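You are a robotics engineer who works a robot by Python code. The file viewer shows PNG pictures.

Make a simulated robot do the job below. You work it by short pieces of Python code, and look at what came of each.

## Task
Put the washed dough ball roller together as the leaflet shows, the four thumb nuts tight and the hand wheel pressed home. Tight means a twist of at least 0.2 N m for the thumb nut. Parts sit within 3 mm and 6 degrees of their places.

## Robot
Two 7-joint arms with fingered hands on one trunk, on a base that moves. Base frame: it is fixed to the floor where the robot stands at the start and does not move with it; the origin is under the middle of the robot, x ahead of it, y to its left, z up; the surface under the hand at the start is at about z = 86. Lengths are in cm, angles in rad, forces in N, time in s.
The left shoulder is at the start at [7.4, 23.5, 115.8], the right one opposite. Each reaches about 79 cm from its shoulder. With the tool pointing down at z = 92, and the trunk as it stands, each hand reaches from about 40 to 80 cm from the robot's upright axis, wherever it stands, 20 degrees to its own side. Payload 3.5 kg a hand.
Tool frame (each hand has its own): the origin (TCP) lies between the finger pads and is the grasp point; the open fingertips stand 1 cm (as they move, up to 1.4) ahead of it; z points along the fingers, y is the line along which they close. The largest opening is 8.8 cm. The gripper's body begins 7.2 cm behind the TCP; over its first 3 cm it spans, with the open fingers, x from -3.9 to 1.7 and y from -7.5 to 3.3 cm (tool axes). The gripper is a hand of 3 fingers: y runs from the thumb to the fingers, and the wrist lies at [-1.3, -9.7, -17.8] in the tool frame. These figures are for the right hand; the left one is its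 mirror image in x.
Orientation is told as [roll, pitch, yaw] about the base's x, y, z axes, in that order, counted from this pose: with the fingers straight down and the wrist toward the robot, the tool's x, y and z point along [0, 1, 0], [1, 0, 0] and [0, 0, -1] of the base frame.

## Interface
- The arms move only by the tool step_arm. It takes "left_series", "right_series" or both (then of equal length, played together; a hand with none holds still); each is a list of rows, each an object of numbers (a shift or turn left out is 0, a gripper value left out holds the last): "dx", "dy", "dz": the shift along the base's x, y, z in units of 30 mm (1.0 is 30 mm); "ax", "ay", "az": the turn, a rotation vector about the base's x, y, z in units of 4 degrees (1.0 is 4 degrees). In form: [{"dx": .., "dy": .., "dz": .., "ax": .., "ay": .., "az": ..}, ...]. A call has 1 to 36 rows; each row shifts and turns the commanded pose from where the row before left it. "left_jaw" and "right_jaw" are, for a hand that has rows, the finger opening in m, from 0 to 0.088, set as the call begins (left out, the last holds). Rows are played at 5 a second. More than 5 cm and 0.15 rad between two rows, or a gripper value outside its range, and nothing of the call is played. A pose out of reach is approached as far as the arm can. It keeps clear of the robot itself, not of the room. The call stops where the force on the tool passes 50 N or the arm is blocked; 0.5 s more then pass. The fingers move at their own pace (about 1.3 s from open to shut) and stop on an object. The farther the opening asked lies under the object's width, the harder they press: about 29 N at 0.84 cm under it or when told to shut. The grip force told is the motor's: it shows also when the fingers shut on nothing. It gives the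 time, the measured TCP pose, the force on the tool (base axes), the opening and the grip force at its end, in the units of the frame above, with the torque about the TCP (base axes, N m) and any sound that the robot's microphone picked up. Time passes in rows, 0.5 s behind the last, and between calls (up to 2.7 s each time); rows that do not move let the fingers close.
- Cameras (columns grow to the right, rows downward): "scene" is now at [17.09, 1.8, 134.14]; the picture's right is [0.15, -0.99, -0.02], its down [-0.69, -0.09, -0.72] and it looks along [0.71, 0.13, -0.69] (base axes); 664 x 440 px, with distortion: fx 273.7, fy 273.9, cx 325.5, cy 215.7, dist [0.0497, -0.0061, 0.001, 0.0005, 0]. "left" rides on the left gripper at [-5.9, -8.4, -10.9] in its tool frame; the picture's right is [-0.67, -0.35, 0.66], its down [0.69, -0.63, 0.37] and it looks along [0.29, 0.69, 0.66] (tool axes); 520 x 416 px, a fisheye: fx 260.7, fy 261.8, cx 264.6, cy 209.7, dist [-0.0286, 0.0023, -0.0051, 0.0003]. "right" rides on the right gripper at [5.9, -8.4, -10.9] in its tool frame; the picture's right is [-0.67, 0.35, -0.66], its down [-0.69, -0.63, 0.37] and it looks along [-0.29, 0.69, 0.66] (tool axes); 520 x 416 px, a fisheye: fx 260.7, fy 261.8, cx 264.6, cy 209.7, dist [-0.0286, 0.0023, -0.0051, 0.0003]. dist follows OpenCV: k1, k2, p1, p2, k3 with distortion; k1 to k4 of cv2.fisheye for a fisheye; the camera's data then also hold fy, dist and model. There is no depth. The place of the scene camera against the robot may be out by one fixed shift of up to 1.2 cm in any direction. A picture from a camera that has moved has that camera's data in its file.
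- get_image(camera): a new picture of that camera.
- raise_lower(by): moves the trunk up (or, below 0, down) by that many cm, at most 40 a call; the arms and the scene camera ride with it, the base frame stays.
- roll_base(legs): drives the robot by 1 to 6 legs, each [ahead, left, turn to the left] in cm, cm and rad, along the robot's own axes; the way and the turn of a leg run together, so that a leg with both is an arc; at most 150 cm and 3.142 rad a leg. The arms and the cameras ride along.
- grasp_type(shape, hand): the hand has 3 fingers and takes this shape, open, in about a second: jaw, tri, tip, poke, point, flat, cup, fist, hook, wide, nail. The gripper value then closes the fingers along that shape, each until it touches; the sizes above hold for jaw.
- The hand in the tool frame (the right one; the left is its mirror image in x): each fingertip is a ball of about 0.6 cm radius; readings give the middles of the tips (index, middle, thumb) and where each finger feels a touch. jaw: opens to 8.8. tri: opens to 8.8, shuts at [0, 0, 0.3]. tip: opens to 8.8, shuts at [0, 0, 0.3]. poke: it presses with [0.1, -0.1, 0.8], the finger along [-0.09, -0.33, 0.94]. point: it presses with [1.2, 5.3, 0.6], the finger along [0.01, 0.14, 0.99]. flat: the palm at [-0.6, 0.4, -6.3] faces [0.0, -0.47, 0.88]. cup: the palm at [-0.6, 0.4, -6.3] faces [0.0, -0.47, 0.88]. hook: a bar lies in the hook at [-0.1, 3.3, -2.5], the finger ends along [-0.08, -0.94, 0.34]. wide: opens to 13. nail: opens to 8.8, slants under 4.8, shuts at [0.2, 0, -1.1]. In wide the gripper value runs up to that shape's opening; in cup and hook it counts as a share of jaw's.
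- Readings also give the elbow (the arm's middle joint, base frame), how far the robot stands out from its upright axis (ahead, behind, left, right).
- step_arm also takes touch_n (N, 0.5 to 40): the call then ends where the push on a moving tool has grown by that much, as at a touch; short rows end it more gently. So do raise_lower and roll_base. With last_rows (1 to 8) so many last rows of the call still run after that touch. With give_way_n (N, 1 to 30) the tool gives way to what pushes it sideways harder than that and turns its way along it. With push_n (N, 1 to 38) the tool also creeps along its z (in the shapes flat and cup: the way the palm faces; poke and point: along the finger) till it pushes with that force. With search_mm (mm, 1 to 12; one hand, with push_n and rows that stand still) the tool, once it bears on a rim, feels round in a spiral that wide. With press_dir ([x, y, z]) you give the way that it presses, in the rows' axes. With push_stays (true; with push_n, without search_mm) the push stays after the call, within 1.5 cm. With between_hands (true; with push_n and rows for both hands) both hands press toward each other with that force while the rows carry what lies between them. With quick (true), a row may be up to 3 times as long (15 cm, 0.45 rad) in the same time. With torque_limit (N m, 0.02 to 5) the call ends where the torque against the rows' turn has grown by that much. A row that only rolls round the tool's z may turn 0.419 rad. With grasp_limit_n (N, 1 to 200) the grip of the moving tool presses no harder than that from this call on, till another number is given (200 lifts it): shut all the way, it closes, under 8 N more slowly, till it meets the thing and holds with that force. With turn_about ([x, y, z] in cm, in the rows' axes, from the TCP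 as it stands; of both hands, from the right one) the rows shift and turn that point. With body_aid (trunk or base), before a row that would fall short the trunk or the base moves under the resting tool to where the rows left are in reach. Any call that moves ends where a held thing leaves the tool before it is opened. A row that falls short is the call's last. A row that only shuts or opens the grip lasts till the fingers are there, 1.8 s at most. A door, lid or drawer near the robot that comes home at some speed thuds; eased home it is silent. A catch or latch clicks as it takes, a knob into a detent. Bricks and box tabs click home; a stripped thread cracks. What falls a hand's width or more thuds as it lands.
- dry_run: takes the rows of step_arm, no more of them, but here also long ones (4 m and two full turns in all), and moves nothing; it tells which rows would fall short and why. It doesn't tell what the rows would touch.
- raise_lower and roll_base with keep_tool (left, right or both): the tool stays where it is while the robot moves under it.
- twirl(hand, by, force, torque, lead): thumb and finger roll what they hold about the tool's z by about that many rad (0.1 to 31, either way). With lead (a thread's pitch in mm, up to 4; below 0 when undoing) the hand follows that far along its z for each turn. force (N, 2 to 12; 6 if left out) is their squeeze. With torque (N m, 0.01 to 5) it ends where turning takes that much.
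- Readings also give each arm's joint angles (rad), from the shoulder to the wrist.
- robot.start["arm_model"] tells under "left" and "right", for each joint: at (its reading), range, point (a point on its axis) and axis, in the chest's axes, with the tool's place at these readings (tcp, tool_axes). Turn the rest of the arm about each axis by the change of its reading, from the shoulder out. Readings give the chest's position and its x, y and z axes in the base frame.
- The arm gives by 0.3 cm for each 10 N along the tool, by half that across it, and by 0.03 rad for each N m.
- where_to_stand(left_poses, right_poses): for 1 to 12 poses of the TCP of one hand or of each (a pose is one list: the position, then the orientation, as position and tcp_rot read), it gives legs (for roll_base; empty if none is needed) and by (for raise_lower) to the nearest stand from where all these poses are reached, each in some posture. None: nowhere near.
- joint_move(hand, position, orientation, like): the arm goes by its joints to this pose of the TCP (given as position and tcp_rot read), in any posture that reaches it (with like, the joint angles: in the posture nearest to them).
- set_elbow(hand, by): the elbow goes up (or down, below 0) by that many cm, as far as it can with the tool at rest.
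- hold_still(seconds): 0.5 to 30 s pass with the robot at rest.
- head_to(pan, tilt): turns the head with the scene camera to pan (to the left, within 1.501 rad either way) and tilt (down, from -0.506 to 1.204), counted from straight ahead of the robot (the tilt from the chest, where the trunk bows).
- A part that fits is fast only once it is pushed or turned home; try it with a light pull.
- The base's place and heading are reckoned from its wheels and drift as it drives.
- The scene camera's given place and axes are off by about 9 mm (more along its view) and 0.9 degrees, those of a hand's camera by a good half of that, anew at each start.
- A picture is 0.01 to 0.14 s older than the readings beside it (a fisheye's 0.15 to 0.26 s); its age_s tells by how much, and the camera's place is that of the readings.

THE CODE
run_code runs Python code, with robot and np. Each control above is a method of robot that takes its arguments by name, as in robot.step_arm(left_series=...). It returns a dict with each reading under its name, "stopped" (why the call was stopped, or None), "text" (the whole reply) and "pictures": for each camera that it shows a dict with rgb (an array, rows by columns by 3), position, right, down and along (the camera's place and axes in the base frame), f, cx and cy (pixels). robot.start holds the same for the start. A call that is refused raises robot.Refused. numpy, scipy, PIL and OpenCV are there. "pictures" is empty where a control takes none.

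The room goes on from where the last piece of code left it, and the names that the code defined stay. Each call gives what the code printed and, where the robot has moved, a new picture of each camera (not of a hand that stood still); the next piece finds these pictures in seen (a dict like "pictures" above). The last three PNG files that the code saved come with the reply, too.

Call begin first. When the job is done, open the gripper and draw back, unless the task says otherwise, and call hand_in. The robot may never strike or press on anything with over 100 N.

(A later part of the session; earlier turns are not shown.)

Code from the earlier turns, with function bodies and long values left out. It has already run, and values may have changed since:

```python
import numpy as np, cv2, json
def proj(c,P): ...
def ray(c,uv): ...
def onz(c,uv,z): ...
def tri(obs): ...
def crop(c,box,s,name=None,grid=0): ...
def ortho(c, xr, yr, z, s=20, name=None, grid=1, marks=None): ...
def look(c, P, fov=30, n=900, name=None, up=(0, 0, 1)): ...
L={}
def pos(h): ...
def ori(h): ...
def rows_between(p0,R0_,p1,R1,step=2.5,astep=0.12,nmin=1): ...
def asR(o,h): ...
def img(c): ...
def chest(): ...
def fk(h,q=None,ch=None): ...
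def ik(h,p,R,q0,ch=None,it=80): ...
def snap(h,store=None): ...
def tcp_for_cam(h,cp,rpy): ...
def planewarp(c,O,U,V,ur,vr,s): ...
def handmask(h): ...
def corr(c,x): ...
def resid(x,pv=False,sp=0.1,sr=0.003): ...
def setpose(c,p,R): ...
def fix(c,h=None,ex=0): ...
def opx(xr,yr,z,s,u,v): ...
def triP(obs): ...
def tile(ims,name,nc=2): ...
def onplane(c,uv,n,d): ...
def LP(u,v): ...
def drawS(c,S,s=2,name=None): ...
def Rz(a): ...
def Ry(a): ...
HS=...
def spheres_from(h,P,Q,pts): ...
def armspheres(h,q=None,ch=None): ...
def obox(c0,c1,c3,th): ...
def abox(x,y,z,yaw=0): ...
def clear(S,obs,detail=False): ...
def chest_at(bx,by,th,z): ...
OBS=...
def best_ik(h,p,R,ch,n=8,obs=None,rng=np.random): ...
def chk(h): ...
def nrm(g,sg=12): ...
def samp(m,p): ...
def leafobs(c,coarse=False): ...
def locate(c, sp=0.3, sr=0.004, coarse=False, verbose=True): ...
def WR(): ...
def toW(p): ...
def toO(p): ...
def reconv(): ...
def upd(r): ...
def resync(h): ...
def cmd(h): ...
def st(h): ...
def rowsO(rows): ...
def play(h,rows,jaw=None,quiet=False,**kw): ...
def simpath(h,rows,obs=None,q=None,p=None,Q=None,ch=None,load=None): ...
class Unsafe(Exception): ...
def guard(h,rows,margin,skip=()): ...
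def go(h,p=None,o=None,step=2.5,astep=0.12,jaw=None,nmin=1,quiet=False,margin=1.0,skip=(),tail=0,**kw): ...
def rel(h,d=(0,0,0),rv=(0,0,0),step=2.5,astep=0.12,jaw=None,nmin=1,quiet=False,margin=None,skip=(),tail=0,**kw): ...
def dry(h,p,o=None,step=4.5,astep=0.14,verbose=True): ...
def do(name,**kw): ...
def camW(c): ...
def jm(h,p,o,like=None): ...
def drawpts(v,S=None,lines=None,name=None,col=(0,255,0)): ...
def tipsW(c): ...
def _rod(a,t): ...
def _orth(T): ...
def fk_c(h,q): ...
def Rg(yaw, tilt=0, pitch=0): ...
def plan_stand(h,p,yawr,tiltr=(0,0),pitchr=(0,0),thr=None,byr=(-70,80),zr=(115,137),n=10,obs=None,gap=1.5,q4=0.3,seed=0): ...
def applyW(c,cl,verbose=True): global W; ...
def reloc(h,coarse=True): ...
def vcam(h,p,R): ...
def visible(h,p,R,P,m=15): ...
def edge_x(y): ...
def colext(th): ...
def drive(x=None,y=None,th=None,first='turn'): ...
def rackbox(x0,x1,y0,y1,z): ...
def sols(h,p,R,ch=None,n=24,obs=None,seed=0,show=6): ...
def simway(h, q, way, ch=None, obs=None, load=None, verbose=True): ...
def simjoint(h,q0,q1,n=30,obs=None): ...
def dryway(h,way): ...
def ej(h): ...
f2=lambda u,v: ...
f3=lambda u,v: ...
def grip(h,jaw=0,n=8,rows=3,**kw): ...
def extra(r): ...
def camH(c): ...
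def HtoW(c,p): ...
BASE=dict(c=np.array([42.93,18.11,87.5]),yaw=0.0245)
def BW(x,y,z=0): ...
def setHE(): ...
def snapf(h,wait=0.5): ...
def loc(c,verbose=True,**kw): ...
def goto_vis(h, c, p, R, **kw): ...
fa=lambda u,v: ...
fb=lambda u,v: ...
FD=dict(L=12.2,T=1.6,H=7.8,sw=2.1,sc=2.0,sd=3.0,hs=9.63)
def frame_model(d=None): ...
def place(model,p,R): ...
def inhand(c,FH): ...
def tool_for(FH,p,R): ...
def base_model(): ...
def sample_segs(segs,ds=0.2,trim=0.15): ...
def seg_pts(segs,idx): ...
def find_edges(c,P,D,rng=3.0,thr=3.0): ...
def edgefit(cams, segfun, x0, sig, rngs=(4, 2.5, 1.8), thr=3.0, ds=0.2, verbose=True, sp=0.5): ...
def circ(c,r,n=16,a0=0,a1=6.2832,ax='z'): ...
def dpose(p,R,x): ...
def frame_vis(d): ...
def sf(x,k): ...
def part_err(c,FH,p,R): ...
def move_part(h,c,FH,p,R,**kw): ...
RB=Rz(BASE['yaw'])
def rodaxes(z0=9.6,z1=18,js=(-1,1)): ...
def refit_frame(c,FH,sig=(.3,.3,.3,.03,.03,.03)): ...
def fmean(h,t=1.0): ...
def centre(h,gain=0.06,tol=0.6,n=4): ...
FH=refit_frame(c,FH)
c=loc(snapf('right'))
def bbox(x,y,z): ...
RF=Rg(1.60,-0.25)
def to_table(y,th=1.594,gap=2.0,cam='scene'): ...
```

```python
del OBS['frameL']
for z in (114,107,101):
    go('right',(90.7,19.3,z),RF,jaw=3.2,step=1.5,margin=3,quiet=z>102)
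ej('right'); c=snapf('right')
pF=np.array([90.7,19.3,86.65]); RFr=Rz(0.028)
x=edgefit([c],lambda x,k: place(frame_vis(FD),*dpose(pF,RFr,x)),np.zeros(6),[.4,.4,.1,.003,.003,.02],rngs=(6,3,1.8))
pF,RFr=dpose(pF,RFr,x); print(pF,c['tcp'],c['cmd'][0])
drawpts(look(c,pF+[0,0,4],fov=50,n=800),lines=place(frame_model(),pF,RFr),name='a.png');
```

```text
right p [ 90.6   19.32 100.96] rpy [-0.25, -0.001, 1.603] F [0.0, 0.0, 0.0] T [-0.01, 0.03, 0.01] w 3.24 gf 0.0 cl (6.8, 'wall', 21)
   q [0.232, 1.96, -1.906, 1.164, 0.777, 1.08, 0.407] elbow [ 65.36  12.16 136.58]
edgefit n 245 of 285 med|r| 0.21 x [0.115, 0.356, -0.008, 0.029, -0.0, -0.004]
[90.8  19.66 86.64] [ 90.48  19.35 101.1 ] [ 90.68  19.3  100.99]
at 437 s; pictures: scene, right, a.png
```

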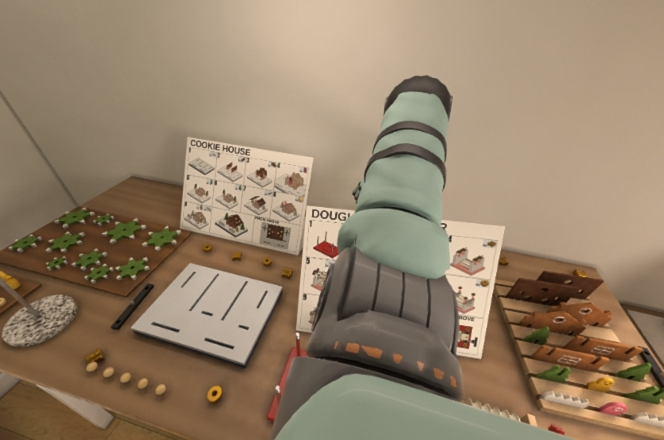

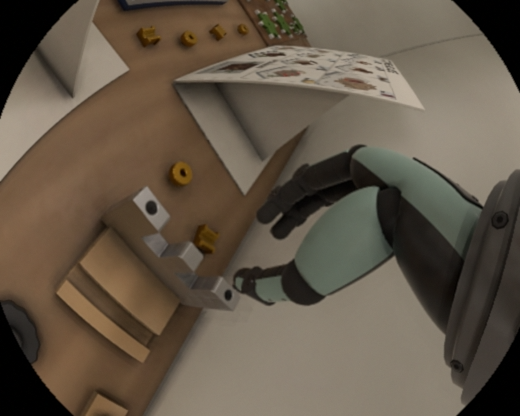

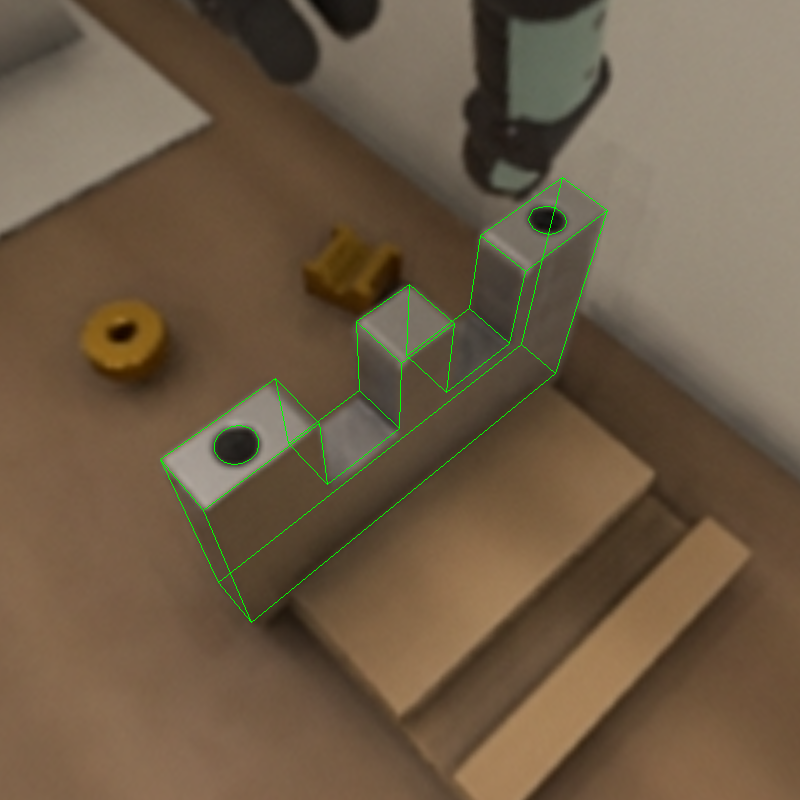

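```python
pF=np.array([90.8,19.44,86.62]); RFr=Rz(0.025); RF=Rg(1.596,-0.25)
goto_vis('right',c,(90.8,19.5,96),RF,step=1.0,margin=3); ej('right')
r=rel('right',(0,0,-4.8),step=0.4,margin=2.5,touch_n=3); ej('right')
if not r['stopped']:
    grip('right',0,16,8); g0=snapf('right')
    FH=(g0['R'].T@(pF-g0['tcp']),g0['R'].T@RFr)
    rel('right',(0,0,3),step=0.4); g1=snapf('right',1.0); print(L['right_mean force'],L['right_touch'])
    FH=refit_frame(g1,FH)
    drawpts(look(g1,g1['tcp']+[-.5,0,0],fov=70,n=700),lines=place(frame_model(),*inhand(g1,FH)),name='a.png')
```

```text
right p [90.95 19.44 96.05] rpy [-0.247, -0.001, 1.594] F [-0.4, -0.1, 0.2] T [0.0, -0.02, -0.03] w 3.24 gf 0.1 cl (6.5, 'wall', 21)
   q [0.19, 1.806, -1.916, 1.054, 0.876, 1.084, 0.363] elbow [ 66.08  12.79 132.32]
right p [90.9  19.33 91.01] rpy [-0.247, -0.001, 1.594] F [-0.6, 0.4, 0.2] T [0.05, 0.02, 0.01] w 3.24 gf 0.0 cl (3.6, 'leaf', 13)
   q [0.138, 1.66, -1.901, 0.934, 0.951, 1.082, 0.333] elbow [ 66.1   13.11 127.97]
right p [90.89 19.33 90.99] rpy [-0.247, -0.001, 1.594] F [-0.43, 0.43, 0.0] T [-0.02, 0.02, 0.1] w 1.18 gf 15.9 cl (3.6, 'leaf', 13)
   tips [[0.68, 1.15, 0.32], [-0.85, 1.14, 0.34], [-0.01, -1.23, 0.23]] ['right_touch: [[0.73, 0.72, 0.33], [-0.78, 0.68, 0.3], [0.03, -0.91, 0.24]]']
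right p [90.95 19.46 94.1 ] rpy [-0.247, -0.001, 1.594] F [-0.6, -0.2, -3.0] T [0.02, -0.02, -0.01] w 1.09 gf 16.1 cl (6.0, 'leaf', 14)
[0.09, 0.04, -3.26] [[0.66, 0.72, 0.28], [-0.79, 0.7, 0.43], [-0.09, -0.92, 0.18]]
edgefit n 242 of 285 med|r| 0.16 x [0.121, -0.143, 0.01, 0.008, -0.004, -0.003]
at 448 s; pictures: scene, right, a.png
```

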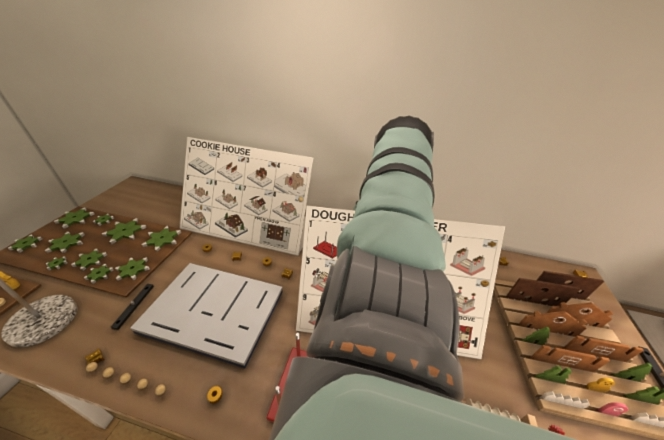

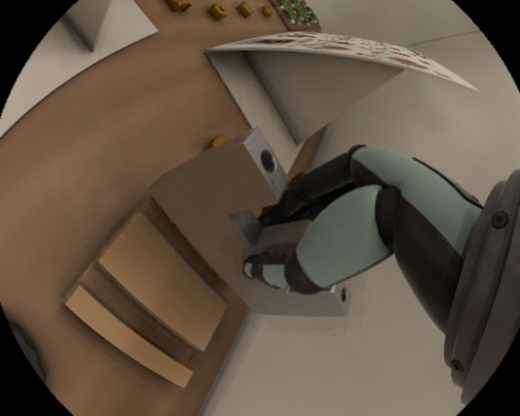

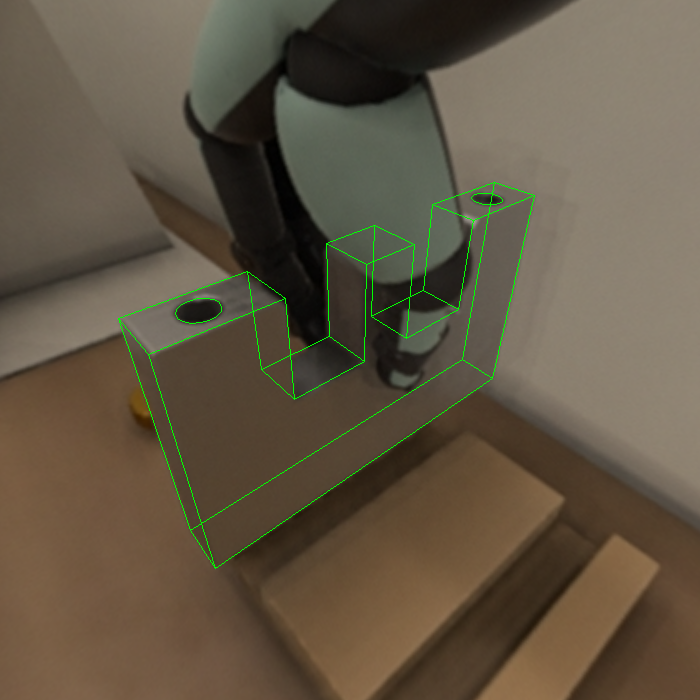

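```python
go('right',(90.8,19.4,104),RF,step=1.2,quiet=True); go('right',(88,19,121),RF,step=1.5,margin=3,quiet=True)
do('raise_lower',by=6); st('right')
drive(-18,9.2); drive(-18,16.5); reloc('right')
go('right',(50,25,118),RF,step=1.5,quiet=True); reloc('right')
p,Rt=tool_for(FH,BW(0,6.815,13),RB)
dryway('right',[(p,Rt),(p-[0,0,13],Rt)])
go('right',p,Rt,step=1.2); ej('right')
c=loc(snapf('right')); FH=refit_frame(c,FH); part_err(c,FH,BW(0,6.815,13),RB)
drawpts(look(c,(42,25,97),fov=85,n=1100),lines=place(frame_vis(FD),*inhand(c,FH))+base_model(),name='a.png');
```

```text
right p [ 88.1   19.1  126.96] rpy [-0.248, 0.001, 1.594] F [0.2, -0.3, -3.1] T [0.02, -0.01, 0.0] w 1.09 gf 15.5 cl (9.5, 'wall', 21)
base [-17.74   8.9    1.6 ] gap 32.0 None
base [-18.14  16.7    1.6 ] gap 32.2 None
reloc right n 125 rms 0.09 [-0.09 -0.09  0.03] [-0.18 -0.13 -0.01]
W [-0.3307, -0.2947, 0.0065] base [-17.61  16.36   1.6 ]
reloc right n 93 rms 0.12 [-0.02  0.14 -0.01] [-0.2  -0.15  0.14]
W [-0.3153, -0.2555, 0.0089] base [-17.63  16.38   1.6 ]
6 ['every row is in reach']
   [ 42.63  24.99 104.88] (10.4, 'NL', 28) err 0.0 q [ 0.79  2.36 -2.27  2.01  1.14  0.56 -0.15]
   [42.63 24.99 91.88] (1.8, 'NL', 23) err 0.0 q [ 0.69  1.72 -2.53  1.74  1.53  1.12 -0.56]
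right p [ 42.74  24.17 104.75] rpy [-0.239, 0.002, 1.598] F [0.7, 0.3, -3.9] T [0.0, -0.01, 0.04] w 0.95 gf 15.7 cl (10.3, 'NL', 27)
   q [0.635, 2.307, -2.194, 2.011, 1.189, 0.665, -0.204] elbow [ 30.75  12.78 149.94]
locate n 58 rms 0.12 dp [ 0.06 -0.09  0.03] dr(deg) [-0.11 -0.04  0.07]
edgefit n 266 of 285 med|r| 0.19 x [-0.071, -0.146, -0.045, -0.034, 0.007, -0.011]
   part err [-0.03 -1.05 -0.05] rot [-0.0314, 0.0101, -0.0098]
at 466 s; pictures: scene, right, left, a.png
```

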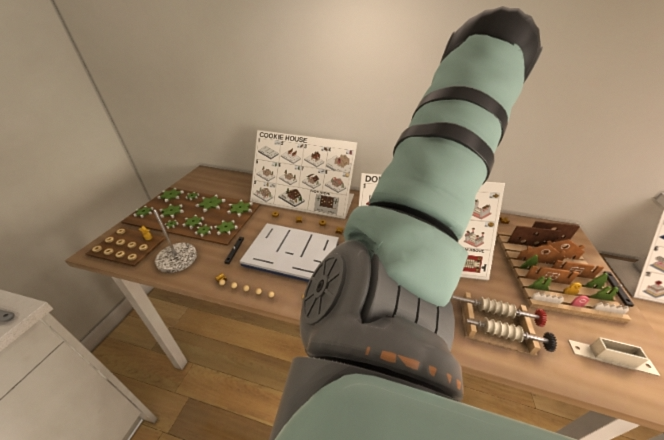

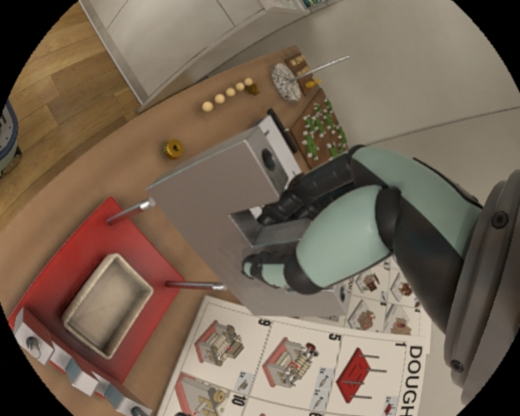

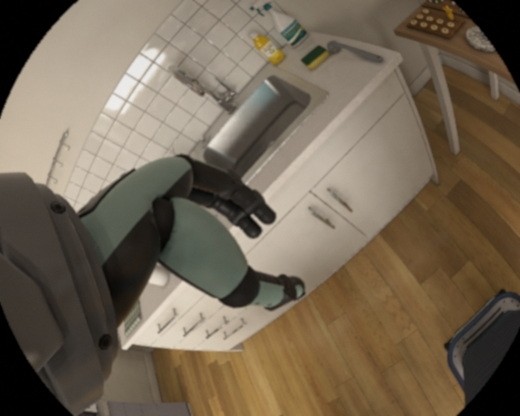

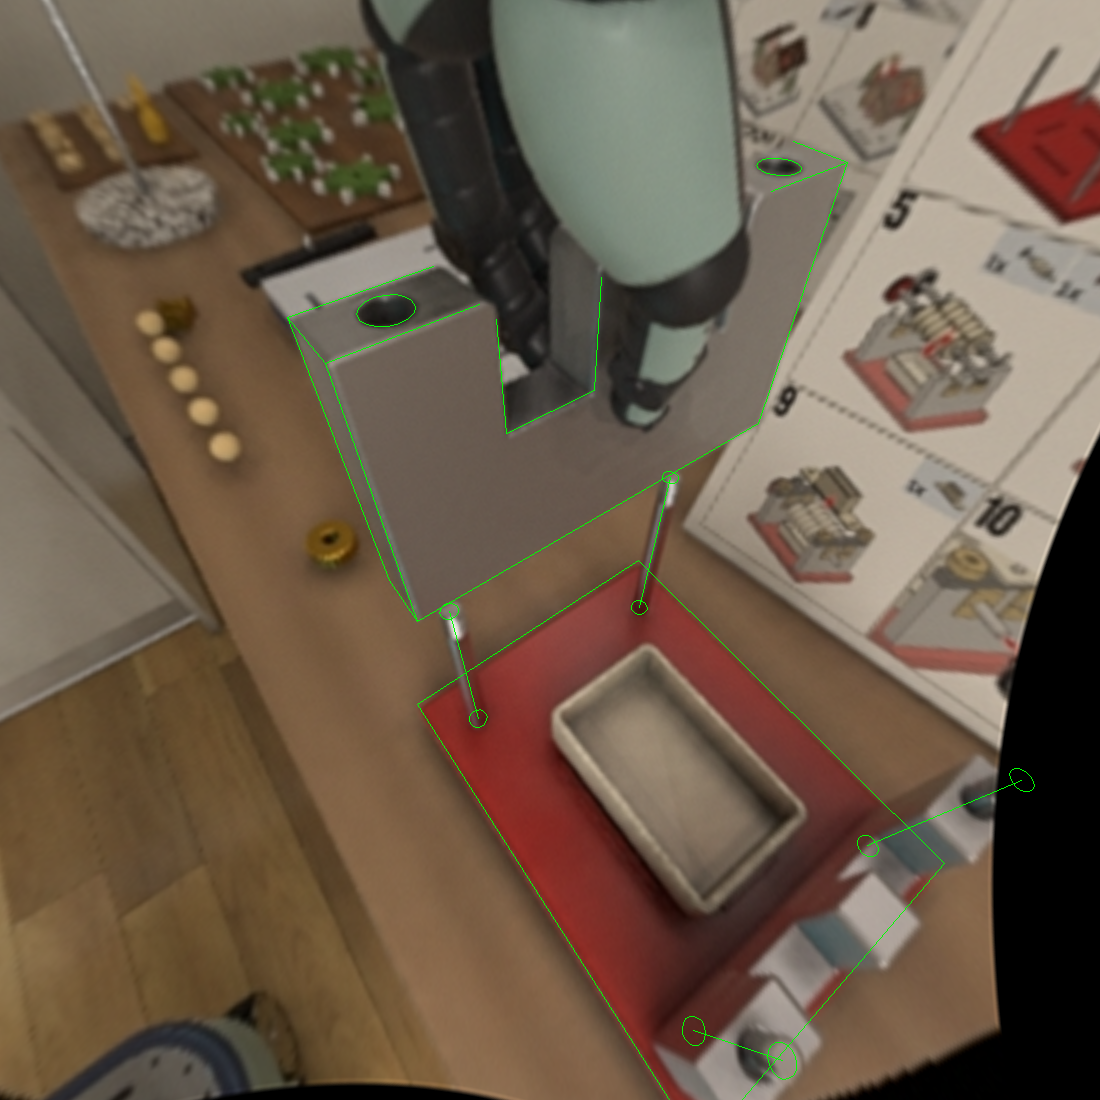

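```python
resync('right')
for z in (12,10.6,10.2):
    move_part('right',c,FH,BW(0,6.815,z),RB,step=0.4,quiet=True)
    c=loc(snapf('right')); FH=refit_frame(c,FH); e,r_=part_err(c,FH,BW(0,6.815,z),RB)
drawpts(look(c,(42,25,95),fov=75,n=1100),lines=place(frame_vis(FD),*inhand(c,FH))+base_model()+rodaxes(js=(1,)),name='a.png');
```

```text
locate n 49 rms 0.09 dp [ 0.02 -0.05  0.08] dr(deg) [-0.16 -0.04  0.09]
edgefit n 275 of 285 med|r| 0.18 x [-0.0, -0.003, -0.01, -0.002, 0.001, -0.001]
   part err [ 0.04 -0.01 -0.  ] rot [-0.0064, -0.0052, -0.006]
locate n 44 rms 0.13 dp [ 0.12 -0.02  0.06] dr(deg) [-0.15 -0.04  0.08]
edgefit n 276 of 285 med|r| 0.18 x [0.07, 0.056, 0.008, 0.024, -0.015, 0.011]
   part err [0.05 0.02 0.01] rot [0.026, -0.0158, 0.0143]
locate n 40 rms 0.12 dp [-0.04 -0.04  0.12] dr(deg) [-0.12 -0.09  0.06]
edgefit n 263 of 285 med|r| 0.18 x [-0.008, -0.005, 0.012, 0.001, 0.001, 0.002]
   part err [-0.01  0.08 -0.08] rot [0.0052, 0.0017, 0.0024]
at 470 s; pictures: scene, right, a.png
```

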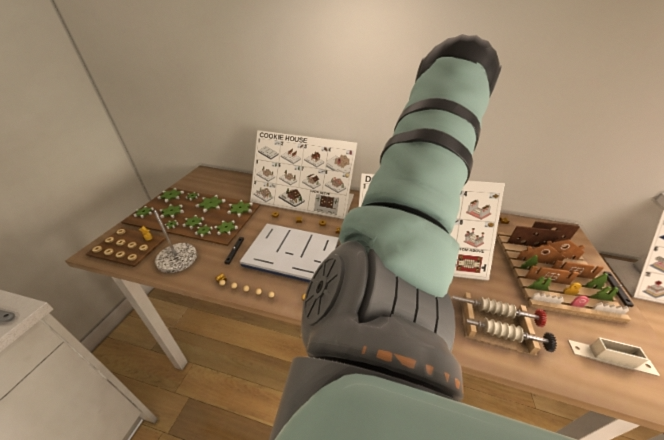

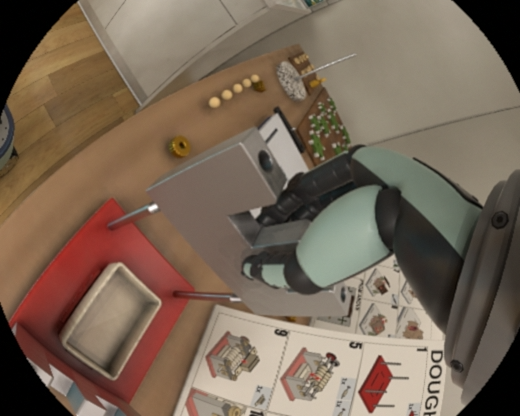

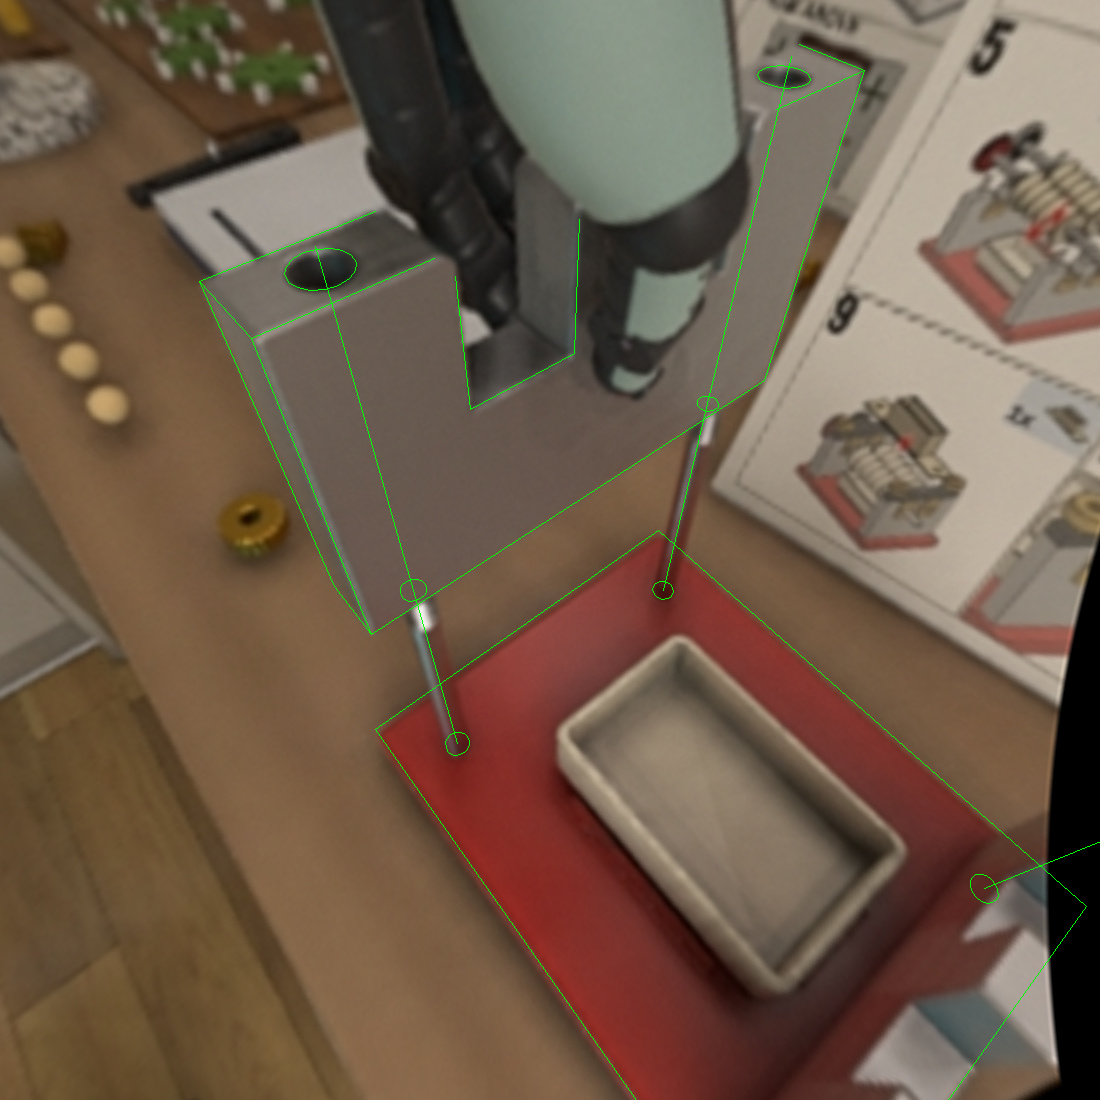

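```python
r=rel('right',(0,0,-1.8),step=0.08,touch_n=3); centre('right')
c=loc(snapf('right')); FH=refit_frame(c,FH); e,r_=part_err(c,FH,BW(0,6.815,0),RB)
while not r['stopped'] and e[2]>0.6:
    dz=min(2.0,e[2]-0.4); r=rel('right',(0,0,-dz),step=0.12,touch_n=4,margin=1.0); centre('right'); e[2]-=dz
c=loc(snapf('right')); FH=refit_frame(c,FH); e,r_=part_err(c,FH,BW(0,6.815,0),RB)
drawpts(look(c,(42,25,92),fov=85,n=900),lines=place(frame_vis(FD),*inhand(c,FH))+base_model(),name='a.png');
```

```text
right p [ 42.65  25.16 100.49] rpy [-0.234, -0.011, 1.596] F [-0.4, -0.5, -1.9] T [-0.06, -0.01, -0.02] w 1.01 gf 16.5 cl (6.5, 'NL', 28)
   F [-0.23 -0.51 -1.4 ]
locate n 41 rms 0.17 dp [ 0.07 -0.02 -0.06] dr(deg) [-0.09 -0.05  0.03]
edgefit n 261 of 285 med|r| 0.18 x [-0.027, -0.095, -0.001, -0.026, -0.0, 0.006]
   part err [-0.06  0.04  8.46] rot [-0.0214, 0.001, 0.0078]
  >> stopped in row 3 (right hand): the force on the tool changed by as much as was asked; the commanded pose now lies on the row's line, as far along as the tool got
right p [ 42.67  25.2  100.49] rpy [-0.234, -0.011, 1.598] F [1.1, -1.1, -1.9] T [-0.01, 0.0, -0.03] w 1.02 gf 16.0 cl (6.5, 'NL', 28)
   F [ 0.02 -0.25 -1.71]
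locate n 41 rms 0.17 dp [ 0.06 -0.02 -0.06] dr(deg) [-0.09 -0.07  0.03]
edgefit n 268 of 285 med|r| 0.21 x [-0.018, 0.005, 0.001, 0.005, 0.0, -0.01]
   part err [-0.06  0.09  8.46] rot [-0.0169, 0.0008, -0.002]
at 479 s; pictures: scene, right, a.png
```

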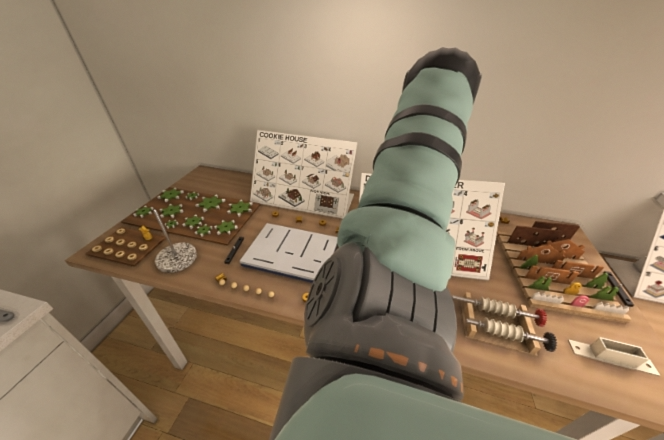

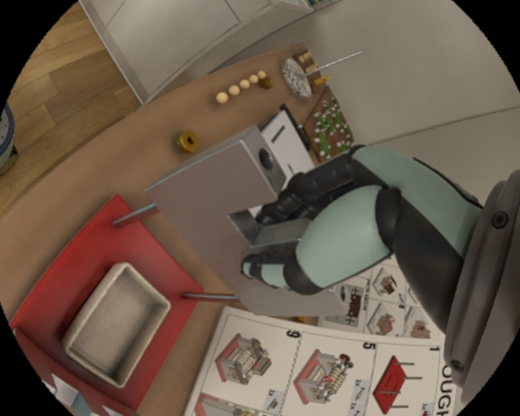

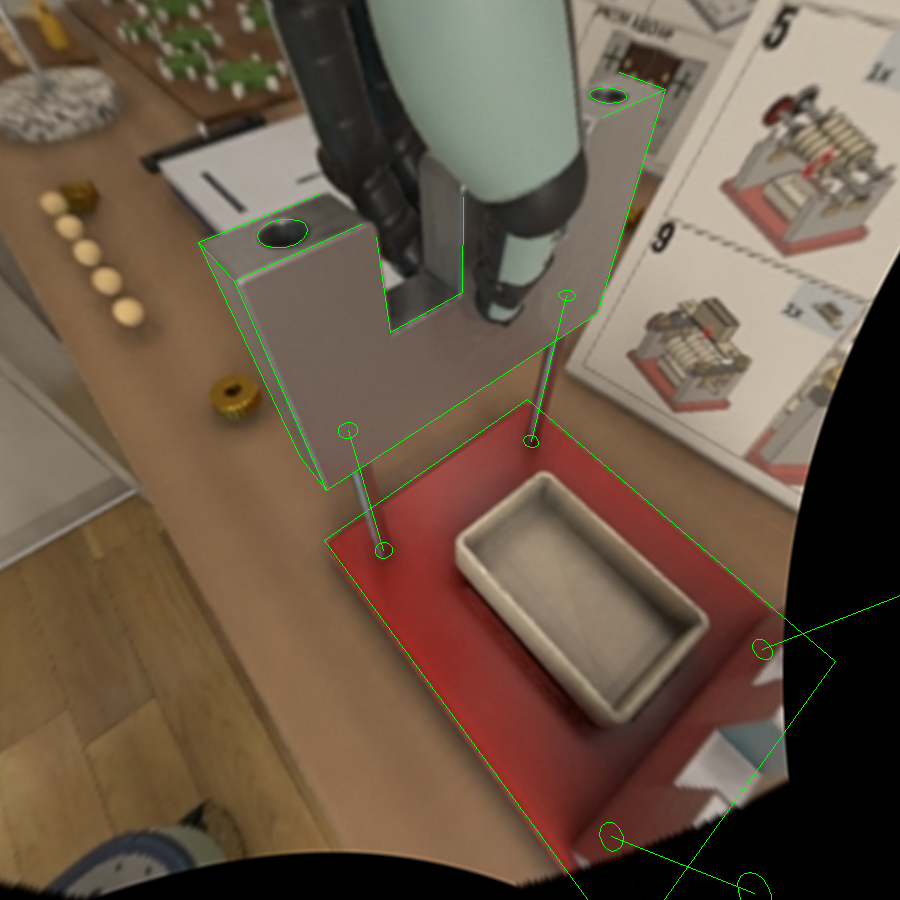

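```python
move_part('right',c,FH,BW(0,6.815,8.75),RB,step=0.2,quiet=True)
c=loc(snapf('right')); FH=refit_frame(c,FH); e,r_=part_err(c,FH,BW(0,6.815,0),RB); print(L['right_mean force'])
r=rel('right',(0,0,-1.2),step=0.06,touch_n=3); centre('right')
c=loc(snapf('right')); FH=refit_frame(c,FH); e,r_=part_err(c,FH,BW(0,6.815,0),RB)
```

```text
locate n 41 rms 0.14 dp [-0.12 -0.04  0.05] dr(deg) [-0.12 -0.08  0.07]
edgefit n 264 of 285 med|r| 0.18 x [-0.065, 0.036, -0.022, 0.007, 0.015, -0.002]
   part err [0.01 0.13 8.68] rot [0.0046, 0.0144, -0.0052]
[0.17, 0.08, -2.89]
  >> stopped in row 8 (right hand): the force on the tool changed by as much as was asked; the commanded pose now lies on the row's line, as far along as the tool got
right p [ 42.81  25.29 100.38] rpy [-0.238, -0.027, 1.596] F [2.2, -0.2, -3.3] T [0.01, 0.02, 0.02] w 1.02 gf 15.6 cl (6.6, 'NL', 28)
   F [ 2.5   0.   -2.37]
   F [ 0.23 -0.2  -3.17]
locate n 41 rms 0.16 dp [-0.03 -0.05  0.07] dr(deg) [-0.21 -0.12  0.09]
edgefit n 271 of 285 med|r| 0.18 x [0.017, -0.001, 0.005, -0.001, -0.001, -0.003]
   part err [0.1  0.1  8.33] rot [0.004, 0.0133, -0.0069]
at 485 s; pictures: scene
```

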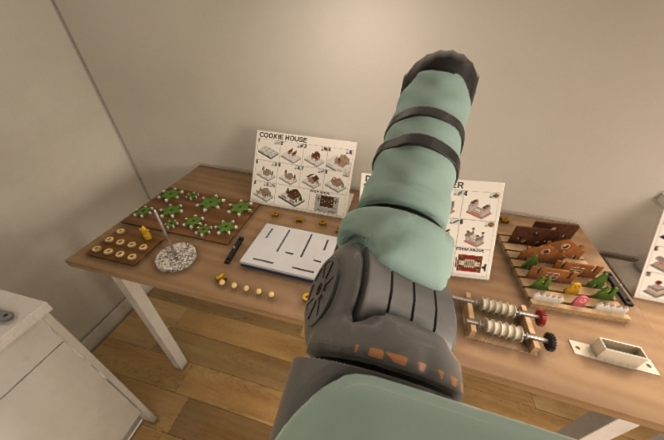

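```python
z=e[2]
for i in range(8):
    if z<0.6: break
    p0=pos('right'); dz=min(1.6,z-0.4); r=rel('right',(0,0,-dz),step=0.1,touch_n=4,margin=1.0); centre('right'); z-=(dz if not r['stopped'] else p0[2]-pos('right')[2]); print('z',z)
c=loc(snapf('right')); FH=refit_frame(c,FH); e,r_=part_err(c,FH,BW(0,6.815,0),RB)
drawpts(look(c,(42,25,92),fov=85,n=900),lines=place(frame_vis(FD),*inhand(c,FH))+base_model(),name='a.png');
```

```text
right p [42.89 25.1  98.68] rpy [-0.237, -0.024, 1.598] F [-0.9, -0.6, -3.2] T [-0.01, 0.0, 0.03] w 1.04 gf 15.7 cl (5.5, 'NL', 28)
   F [-1.36 -0.81 -2.78]
   F [-0.22 -0.6  -3.15]
   F [-0.08 -0.08 -3.08]
z 6.726046334043838
right p [42.87 25.19 97.15] rpy [-0.236, -0.026, 1.597] F [0.7, -0.6, -4.1] T [-0.02, 0.0, 0.03] w 1.02 gf 15.4 cl (4.3, 'NL', 27)
   F [-0.17 -0.25 -2.99]
z 5.1260463340438385
right p [42.91 24.91 95.51] rpy [-0.236, -0.026, 1.597] F [0.0, 0.7, -2.8] T [0.0, 0.02, 0.0] w 1.01 gf 15.7 cl (3.5, 'NL', 27)
   F [-0.21  0.45 -3.04]
z 3.5260463340438384
right p [42.77 24.97 93.93] rpy [-0.236, -0.026, 1.597] F [-0.2, 0.4, -3.0] T [0.03, -0.02, 0.02] w 1.04 gf 16.1 cl (3.1, 'NL', 23)
   F [ 0.01 -0.17 -3.32]
z 1.9260463340438383
right p [42.86 25.06 92.27] rpy [-0.236, -0.026, 1.597] F [1.0, -0.7, -3.2] T [-0.01, 0.04, -0.01] w 1.04 gf 16.1 cl (2.0, 'NL', 23)
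   F [-0.18  0.06 -3.05]
z 0.3999999999999999
locate n 27 rms 0.14 dp [ 0.03 -0.04  0.04] dr(deg) [-0.19 -0.03  0.09]
edgefit n 263 of 285 med|r| 0.16 x [0.049, -0.043, 0.002, -0.015, -0.015, 0.003]
   part err [ 0.04 -0.05  0.35] rot [-0.0109, -0.0018, -0.0029]
at 511 s; pictures: scene, right, a.png
```

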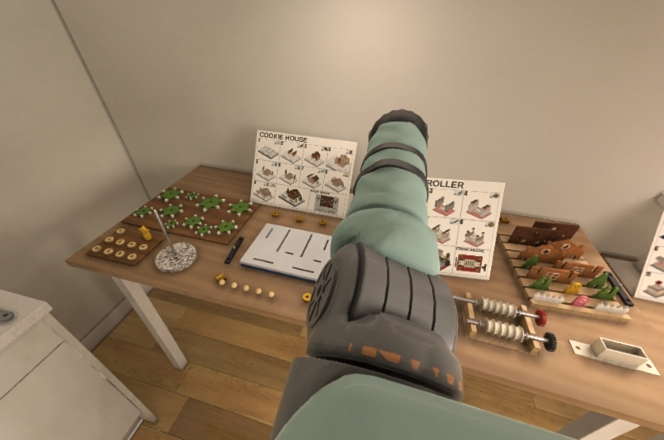

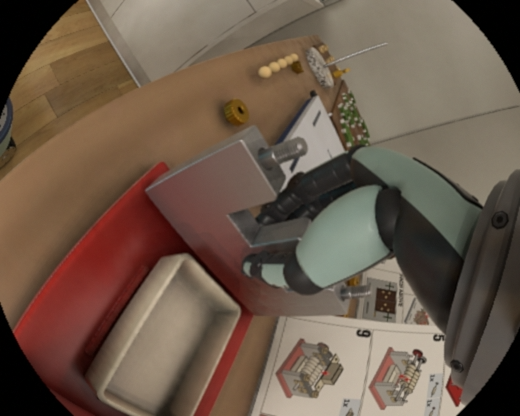

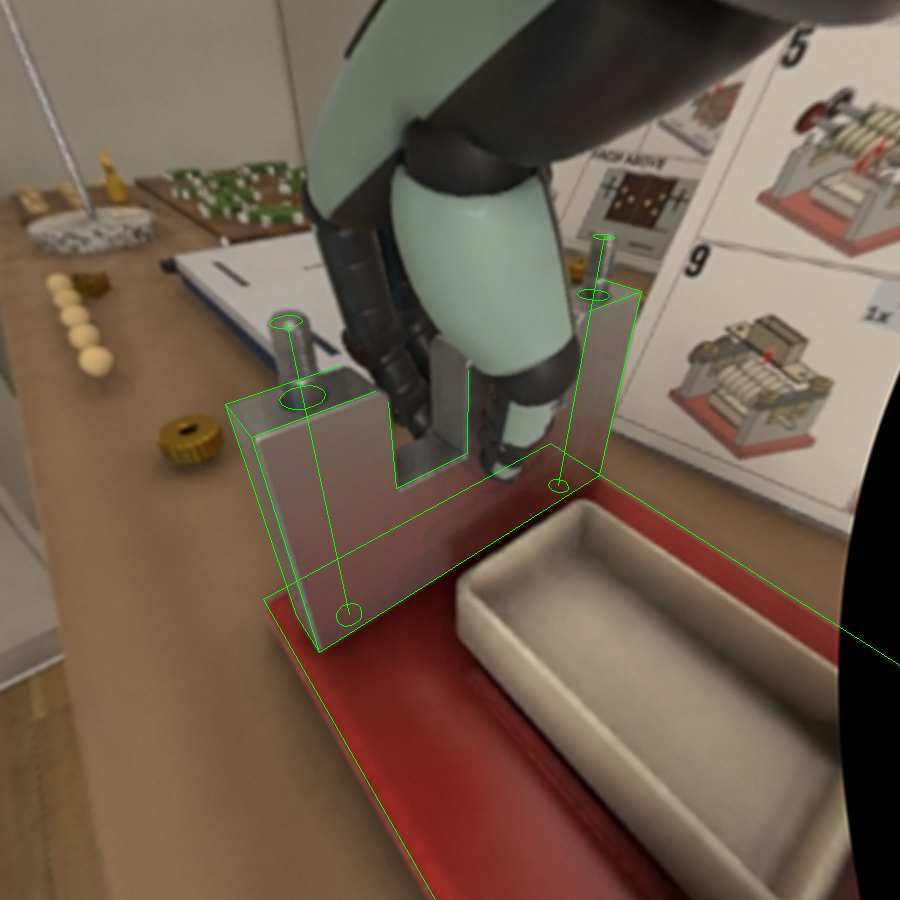

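```python
rel('right',(0,0,-0.8),step=0.05,touch_n=4.5); print(fmean('right'))
rel('right',jaw=3.2,nmin=5)
rel('right',(0,0,9),step=0.8,touch_n=4); 
c=loc(snapf('right'))
x=edgefit([c],lambda x,k: place(frame_vis(FD),*dpose(BW(0,6.815,0),RB,x)),np.zeros(6),[.2,.2,.2,.01,.01,.02])
OBS['fL']=bbox((-6.2,6.2),(6.0,7.6),(0,7.6))
drawpts(look(c,(42,22,92),fov=70,n=900),lines=place(frame_model(),BW(0,6.815,0),RB)+base_model(),name='a.png')
RF=Rg(1.60,-0.25); rel('right',(0,0,7),quiet=True); go('right',(50,25,118),RF)
print('B4 over'); o=plan_stand('right',np.array([94.5,26.5,87.1]),(0.3,0.6),(-.35,.35),(-.15,.15),thr=(1.3,1.7),n=8,gap=1.9)
```

```text
>> stopped in row 12 (right hand): the force on the tool changed by as much as was asked; the commanded pose now lies on the row's line, as far along as the tool got
right p [42.91 24.99 91.83] rpy [-0.236, -0.026, 1.597] F [0.8, 0.4, -3.3] T [-0.02, -0.02, 0.02] w 1.05 gf 15.8 cl (1.8, 'NL', 23)
[ 0.01 -0.13 -2.64]
right p [42.87 24.98 91.82] rpy [-0.238, -0.026, 1.597] F [0.11, 0.05, -0.12] T [0.03, 0.02, -0.03] w 3.18 gf 0.0 cl (1.8, 'NL', 23)
right p [ 42.72  24.87 100.8 ] rpy [-0.238, -0.026, 1.597] F [-0.6, 0.1, 0.8] T [0.03, -0.03, -0.01] w 3.18 gf 0.2 cl (7.0, 'NL', 27)
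locate n 39 rms 0.13 dp [ 0.01 -0.01  0.  ] dr(deg) [-0.09 -0.04  0.05]
edgefit n 276 of 285 med|r| 0.29 x [0.033, -0.031, -0.143, 0.004, 0.011, 0.008]
right p [ 49.99  25.15 118.19] rpy [-0.246, 0.001, 1.599] F [0.4, 0.7, -0.5] T [0.01, 0.01, 0.01] w 3.18 gf 0.0 cl (18.3, 'strut', 28)
B4 over
   (1.0, 'wall', 27) q [-0.2   1.59 -1.54  1.06 -0.87 -0.6  -2.49] by 26.1 th 1.59 z 128.0 yaw 0.60 tilt -0.22 pitch 0.15
   (1.0, 'leaf', 13) q [ 0.39  1.79 -2.09  1.26  2.01  0.59  0.38] by 20.0 th 1.59 z 122.2 yaw 0.60 tilt -0.21 pitch 0.15
   (1.0, 'leaf', 13) q [ 0.16  1.68 -1.79  1.17  2.17  0.5   0.2 ] by 18.6 th 1.59 z 126.2 yaw 0.60 tilt -0.22 pitch 0.15
at 524 s; pictures: scene, right, a.png
```

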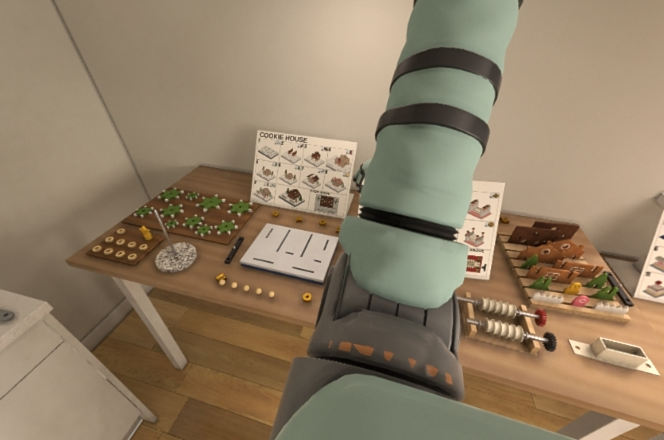

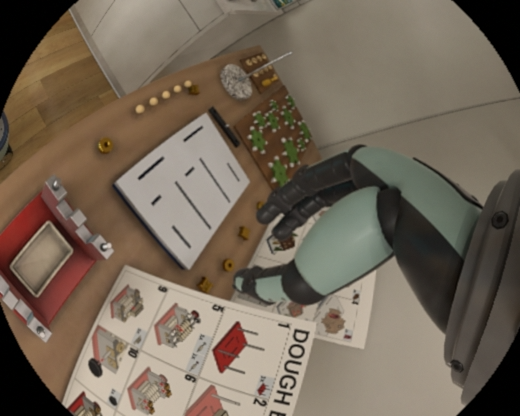

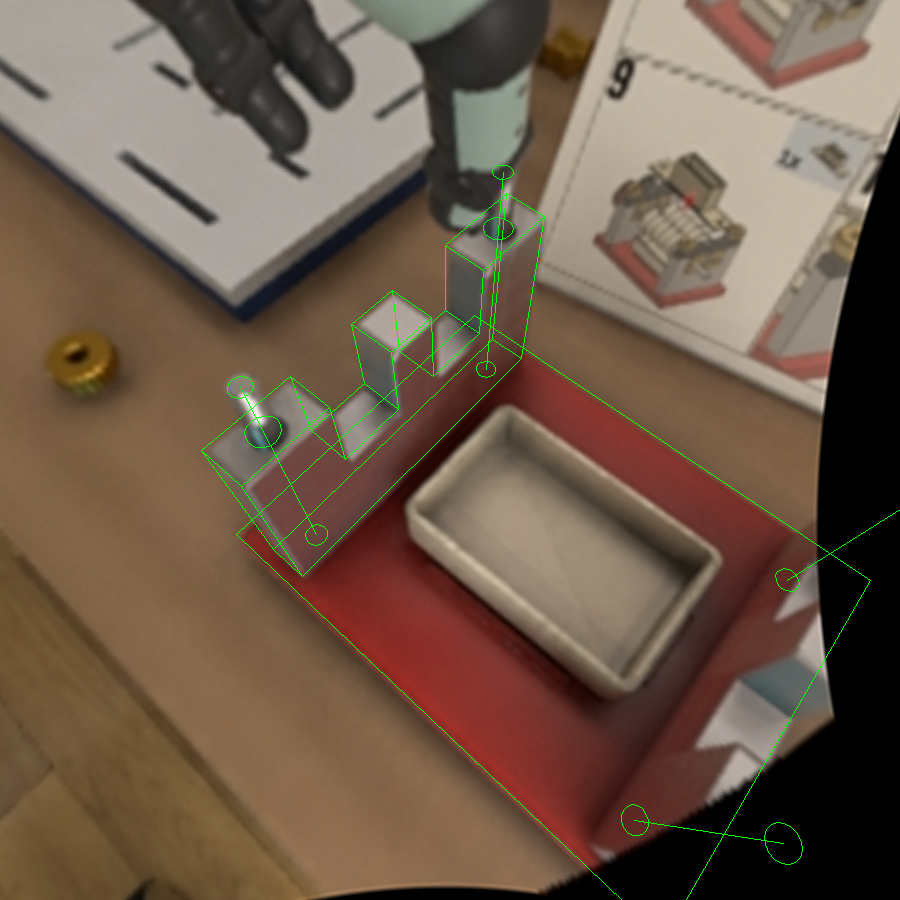

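```python
BASE['c'][2]=87.4
OPEN={'left':4.0,'right':4.0}
def spheres_from(h,P,Q,pts):
    sg=1 if h=='right' else -1; w=OPEN[h]
    hs=HS[:7]+[((0,1.7+.34*w,-3.3),1.55),((0,-(2.7+.17*w),-3.6),1.3),((0,w/2+.8,-.5),1.0),((0,-w/2-.8,-.5),0.8)]
    t=np.linspace(0,1,8)[:,None]; a=np.c_[pts[1]*(1-t)+pts[3]*t,np.full(8,5.5)]
    t=np.linspace(0,1,13)[1:,None]; b=np.c_[pts[3]*(1-t)+pts[5]*t,[5.2,4.9,4.6,4.4,4.3,4.2,4.1,4.1,4.1,4.2,4.4,4.5]]
    c=np.c_[P+(np.array([p for p,r in hs])*[sg,1,1])@Q.T,[r for p,r in hs]]
    return np.vstack([a,b,c])
OBS['frack']=abox((85.5,95.6),(10.7,21.6),(86,88.1),0.023)
O2={k:v for k,v in OBS.items() if k not in('frack','strip')}
pB4=np.array([94.6,26.5,87.15])
for h,yaws,thr in(('right',(0.44,2.01,-1.13),(1.3,1.7)),('left',(0.44,-1.13),(-1.7,-1.0))):
    for y in yaws:
        print(h,'B4',y); o=plan_stand(h,pB4,(y,y),(-.45,.45),(-.15,.15),thr=thr,obs=O2,n=8,gap=1.9)
```

```text
right B4 0.44
   (1.4, 'leaf', 13) q [ 0.5   1.76 -2.13  1.24  2.29  0.39  0.33] by 18.3 th 1.59 z 123.5 yaw 0.44 tilt -0.17 pitch 0.12
   (1.3, 'wall', 27) q [-0.44  1.69 -1.18  1.16 -0.87 -0.44 -2.48] by 24.9 th 1.59 z 125.1 yaw 0.44 tilt -0.13 pitch 0.13
   (1.3, 'wall', 27) q [-0.59  1.57 -0.99  1.05 -1.01 -0.38 -2.49] by 28.3 th 1.59 z 127.3 yaw 0.44 tilt -0.15 pitch 0.11
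right B4 2.01
   (-0.4, 'leaf', 10) q [-0.    1.67 -1.57  0.75  0.62  1.12  0.17] by 13.2 th 1.59 z 120.2 yaw 2.01 tilt -0.45 pitch -0.15
   (-0.4, 'leaf', 10) q [-0.    1.67 -1.57  0.75  0.62  1.12  0.17] by 13.2 th 1.59 z 120.2 yaw 2.01 tilt -0.45 pitch -0.15
   (-0.4, 'leaf', 10) q [-0.    1.67 -1.57  0.75  0.62  1.12  0.17] by 13.2 th 1.59 z 120.2 yaw 2.01 tilt -0.45 pitch -0.15
right B4 -1.13
   (3.0, 'wall', 29) q [ 0.06  1.79 -2.01  1.2  -1.86 -0.16  0.14] by 36.0 th 1.59 z 120.2 yaw -1.13 tilt 0.40 pitch -0.15
   (2.9, 'leaf', 12) q [ 0.02  1.7  -1.94  1.13  1.04  0.08 -2.88] by 35.2 th 1.59 z 123.9 yaw -1.13 tilt 0.40 pitch -0.15
   (2.8, 'leaf2', 19) q [ 0.05  1.67 -1.74  1.1  -1.38  0.22 -0.64] by 28.9 th 1.59 z 126.7 yaw -1.13 tilt 0.38 pitch -0.15
left B4 0.44
   (1.6, 'leaf', 12) q [ 1.06  0.93  1.62  0.3  -1.29 -1.01  1.61] by 66.7 th -1.54 z 115.0 yaw 0.44 tilt -0.28 pitch 0.14
   (1.4, 'wall', 27) q [ 0.88  1.03 -0.55  0.59  0.79 -1.3   1.9 ] by 46.3 th -1.15 z 117.3 yaw 0.44 tilt -0.15 pitch 0.15
   (1.4, 'wall', 27) q [ 0.02  0.87  0.76  0.99  2.66  1.44 -2.24] by 47.9 th -1.61 z 121.7 yaw 0.44 tilt -0.15 pitch 0.15
left B4 -1.13
   (2.2, 'leaf2', 19) q [-0.25  1.6  -1.35  0.98 -1.58 -0.41 -2.56] by 25.1 th -1.55 z 127.6 yaw -1.13 tilt 0.45 pitch -0.15
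   (2.2, 'leaf2', 19) q [ 0.47  1.4  -1.41  0.69  2.27 -0.27 -0.51] by 41.4 th -1.42 z 127.4 yaw -1.13 tilt 0.45 pitch -0.15
   (2.2, 'leaf2', 19) q [-0.33  1.32 -0.52  0.79  2.01 -0.21 -0.59] by 34.2 th -1.55 z 131.5 yaw -1.13 tilt 0.45 pitch -0.15
at 524 s; pictures: none, as the robot has not moved
```

```python
OPEN['right']=OPEN['left']=3.6
for h,yaws,thr in(('right',(0.44,-1.13),(1.2,1.7)),('left',(0.44,-1.13),(-1.7,-1.0))):
    for y in yaws:
        print(h,'B4',y); o=plan_stand(h,pB4,(y,y),(-.9,.9),(-.1,.1),thr=thr,obs=O2,n=10,gap=1.9,zr=(112,137))
print('N4'); o=plan_stand('right',np.array([87.1,28.8,87.1]),(-1.5,1.2),(-.8,.8),thr=(1.3,1.7),obs=O2,n=10,gap=1.9)
print('wheel'); o=plan_stand('right',np.array([84.65,4.25,88.7]),(0,3),(-.9,.9),thr=(1.3,1.7),obs=O2,n=14,gap=1.9)
```

```text
right B4 0.44
   (1.4, 'wall', 27) q [ 0.57  1.75 -2.11  1.21  2.36  0.29  0.3 ] by 15.0 th 1.59 z 123.6 yaw 0.44 tilt -0.14 pitch 0.10
   (1.4, 'leaf', 12) q [-0.6   1.58 -1.04  1.04 -1.11 -0.42 -2.33] by 30.0 th 1.59 z 126.8 yaw 0.44 tilt -0.14 pitch 0.10
   (1.4, 'wall', 27) q [ 0.5   1.54 -2.29  1.04  2.21  0.41  0.59] by 17.5 th 1.60 z 128.6 yaw 0.44 tilt -0.14 pitch 0.10
right B4 -1.13
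   (3.1, 'leaf', 13) q [ 0.46  0.98  2.45  0.7   2.13  0.71 -2.85] by 50.6 th 1.23 z 125.5 yaw -1.13 tilt 0.51 pitch -0.10
   (3.1, 'leaf', 13) q [-0.34  0.87  2.45  0.48  2.74  0.77 -2.74] by 54.1 th 1.55 z 126.3 yaw -1.13 tilt 0.51 pitch -0.10
   (3.1, 'leaf2', 19) q [ 0.    1.78 -2.05  1.27 -0.88 -0.27 -0.69] by 38.6 th 1.60 z 118.9 yaw -1.13 tilt 0.51 pitch -0.10
left B4 0.44
   (1.5, 'wall', 27) q [ 1.1   0.98  1.51  0.3  -1.11 -1.14  1.54] by 66.4 th -1.55 z 112.0 yaw 0.44 tilt -0.21 pitch 0.10
   (1.4, 'wall', 27) q [ 0.45  0.97  0.73  0.61  0.13 -1.37  1.65] by 58.0 th -1.61 z 119.0 yaw 0.44 tilt -0.14 pitch 0.10
   (1.4, 'wall', 27) q [ 0.97  1.02 -0.61  0.53  0.87 -1.29  1.82] by 46.1 th -1.12 z 116.3 yaw 0.44 tilt -0.14 pitch 0.10
left B4 -1.13
   (3.4, 'wall', 29) q [-0.02  0.87  0.13  0.72  2.74  0.46 -2.88] by 47.4 th -1.55 z 132.3 yaw -1.13 tilt 0.90 pitch -0.01
   (3.1, 'leaf2', 19) q [0.74 0.84 0.97 0.4  2.6  0.75 2.27] by 60.5 th -1.47 z 121.3 yaw -1.13 tilt 0.65 pitch -0.10
   (3.1, 'leaf2', 19) q [ 0.49  0.88  0.67  0.44  0.18 -0.71 -0.34] by 59.0 th -1.55 z 125.1 yaw -1.13 tilt 0.65 pitch -0.10
N4
   (3.7, 'strut', 19) q [-0.17  1.65 -2.37  1.29 -0.71 -1.26 -1.55] by 49.0 th 1.60 z 115.0 yaw 0.28 tilt -0.17 pitch 0.00
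   (2.1, 'leaf', 13) q [ 0.05  1.67 -1.77  1.06 -1.61 -0.96 -1.92] by 19.7 th 1.59 z 126.4 yaw 1.20 tilt 0.03 pitch 0.00
   (2.1, 'leaf', 12) q [ 0.05  1.67 -1.77  1.06  1.02  0.96  0.71] by 19.7 th 1.59 z 126.4 yaw 1.20 tilt 0.03 pitch 0.00
wheel
   (4.9, 'strut', 25) q [-0.09  1.3   0.28  0.75  2.57 -1.25 -0.09] by -32.4 th 1.59 z 115.0 yaw 1.05 tilt 0.65 pitch 0.00
   (4.3, 'leaf', 14) q [-0.08  1.28  0.35  1.   -1.48  1.2   0.89] by -36.2 th 1.59 z 115.0 yaw 2.41 tilt -0.58 pitch 0.00
   (0.9, 'leaf', 14) q [ 0.03  1.67 -1.68  0.99  0.58  1.21  0.38] by -6.2 th 1.59 z 127.0 yaw 1.80 tilt -0.04 pitch 0.00
at 524 s; pictures: none, as the robot has not moved
```

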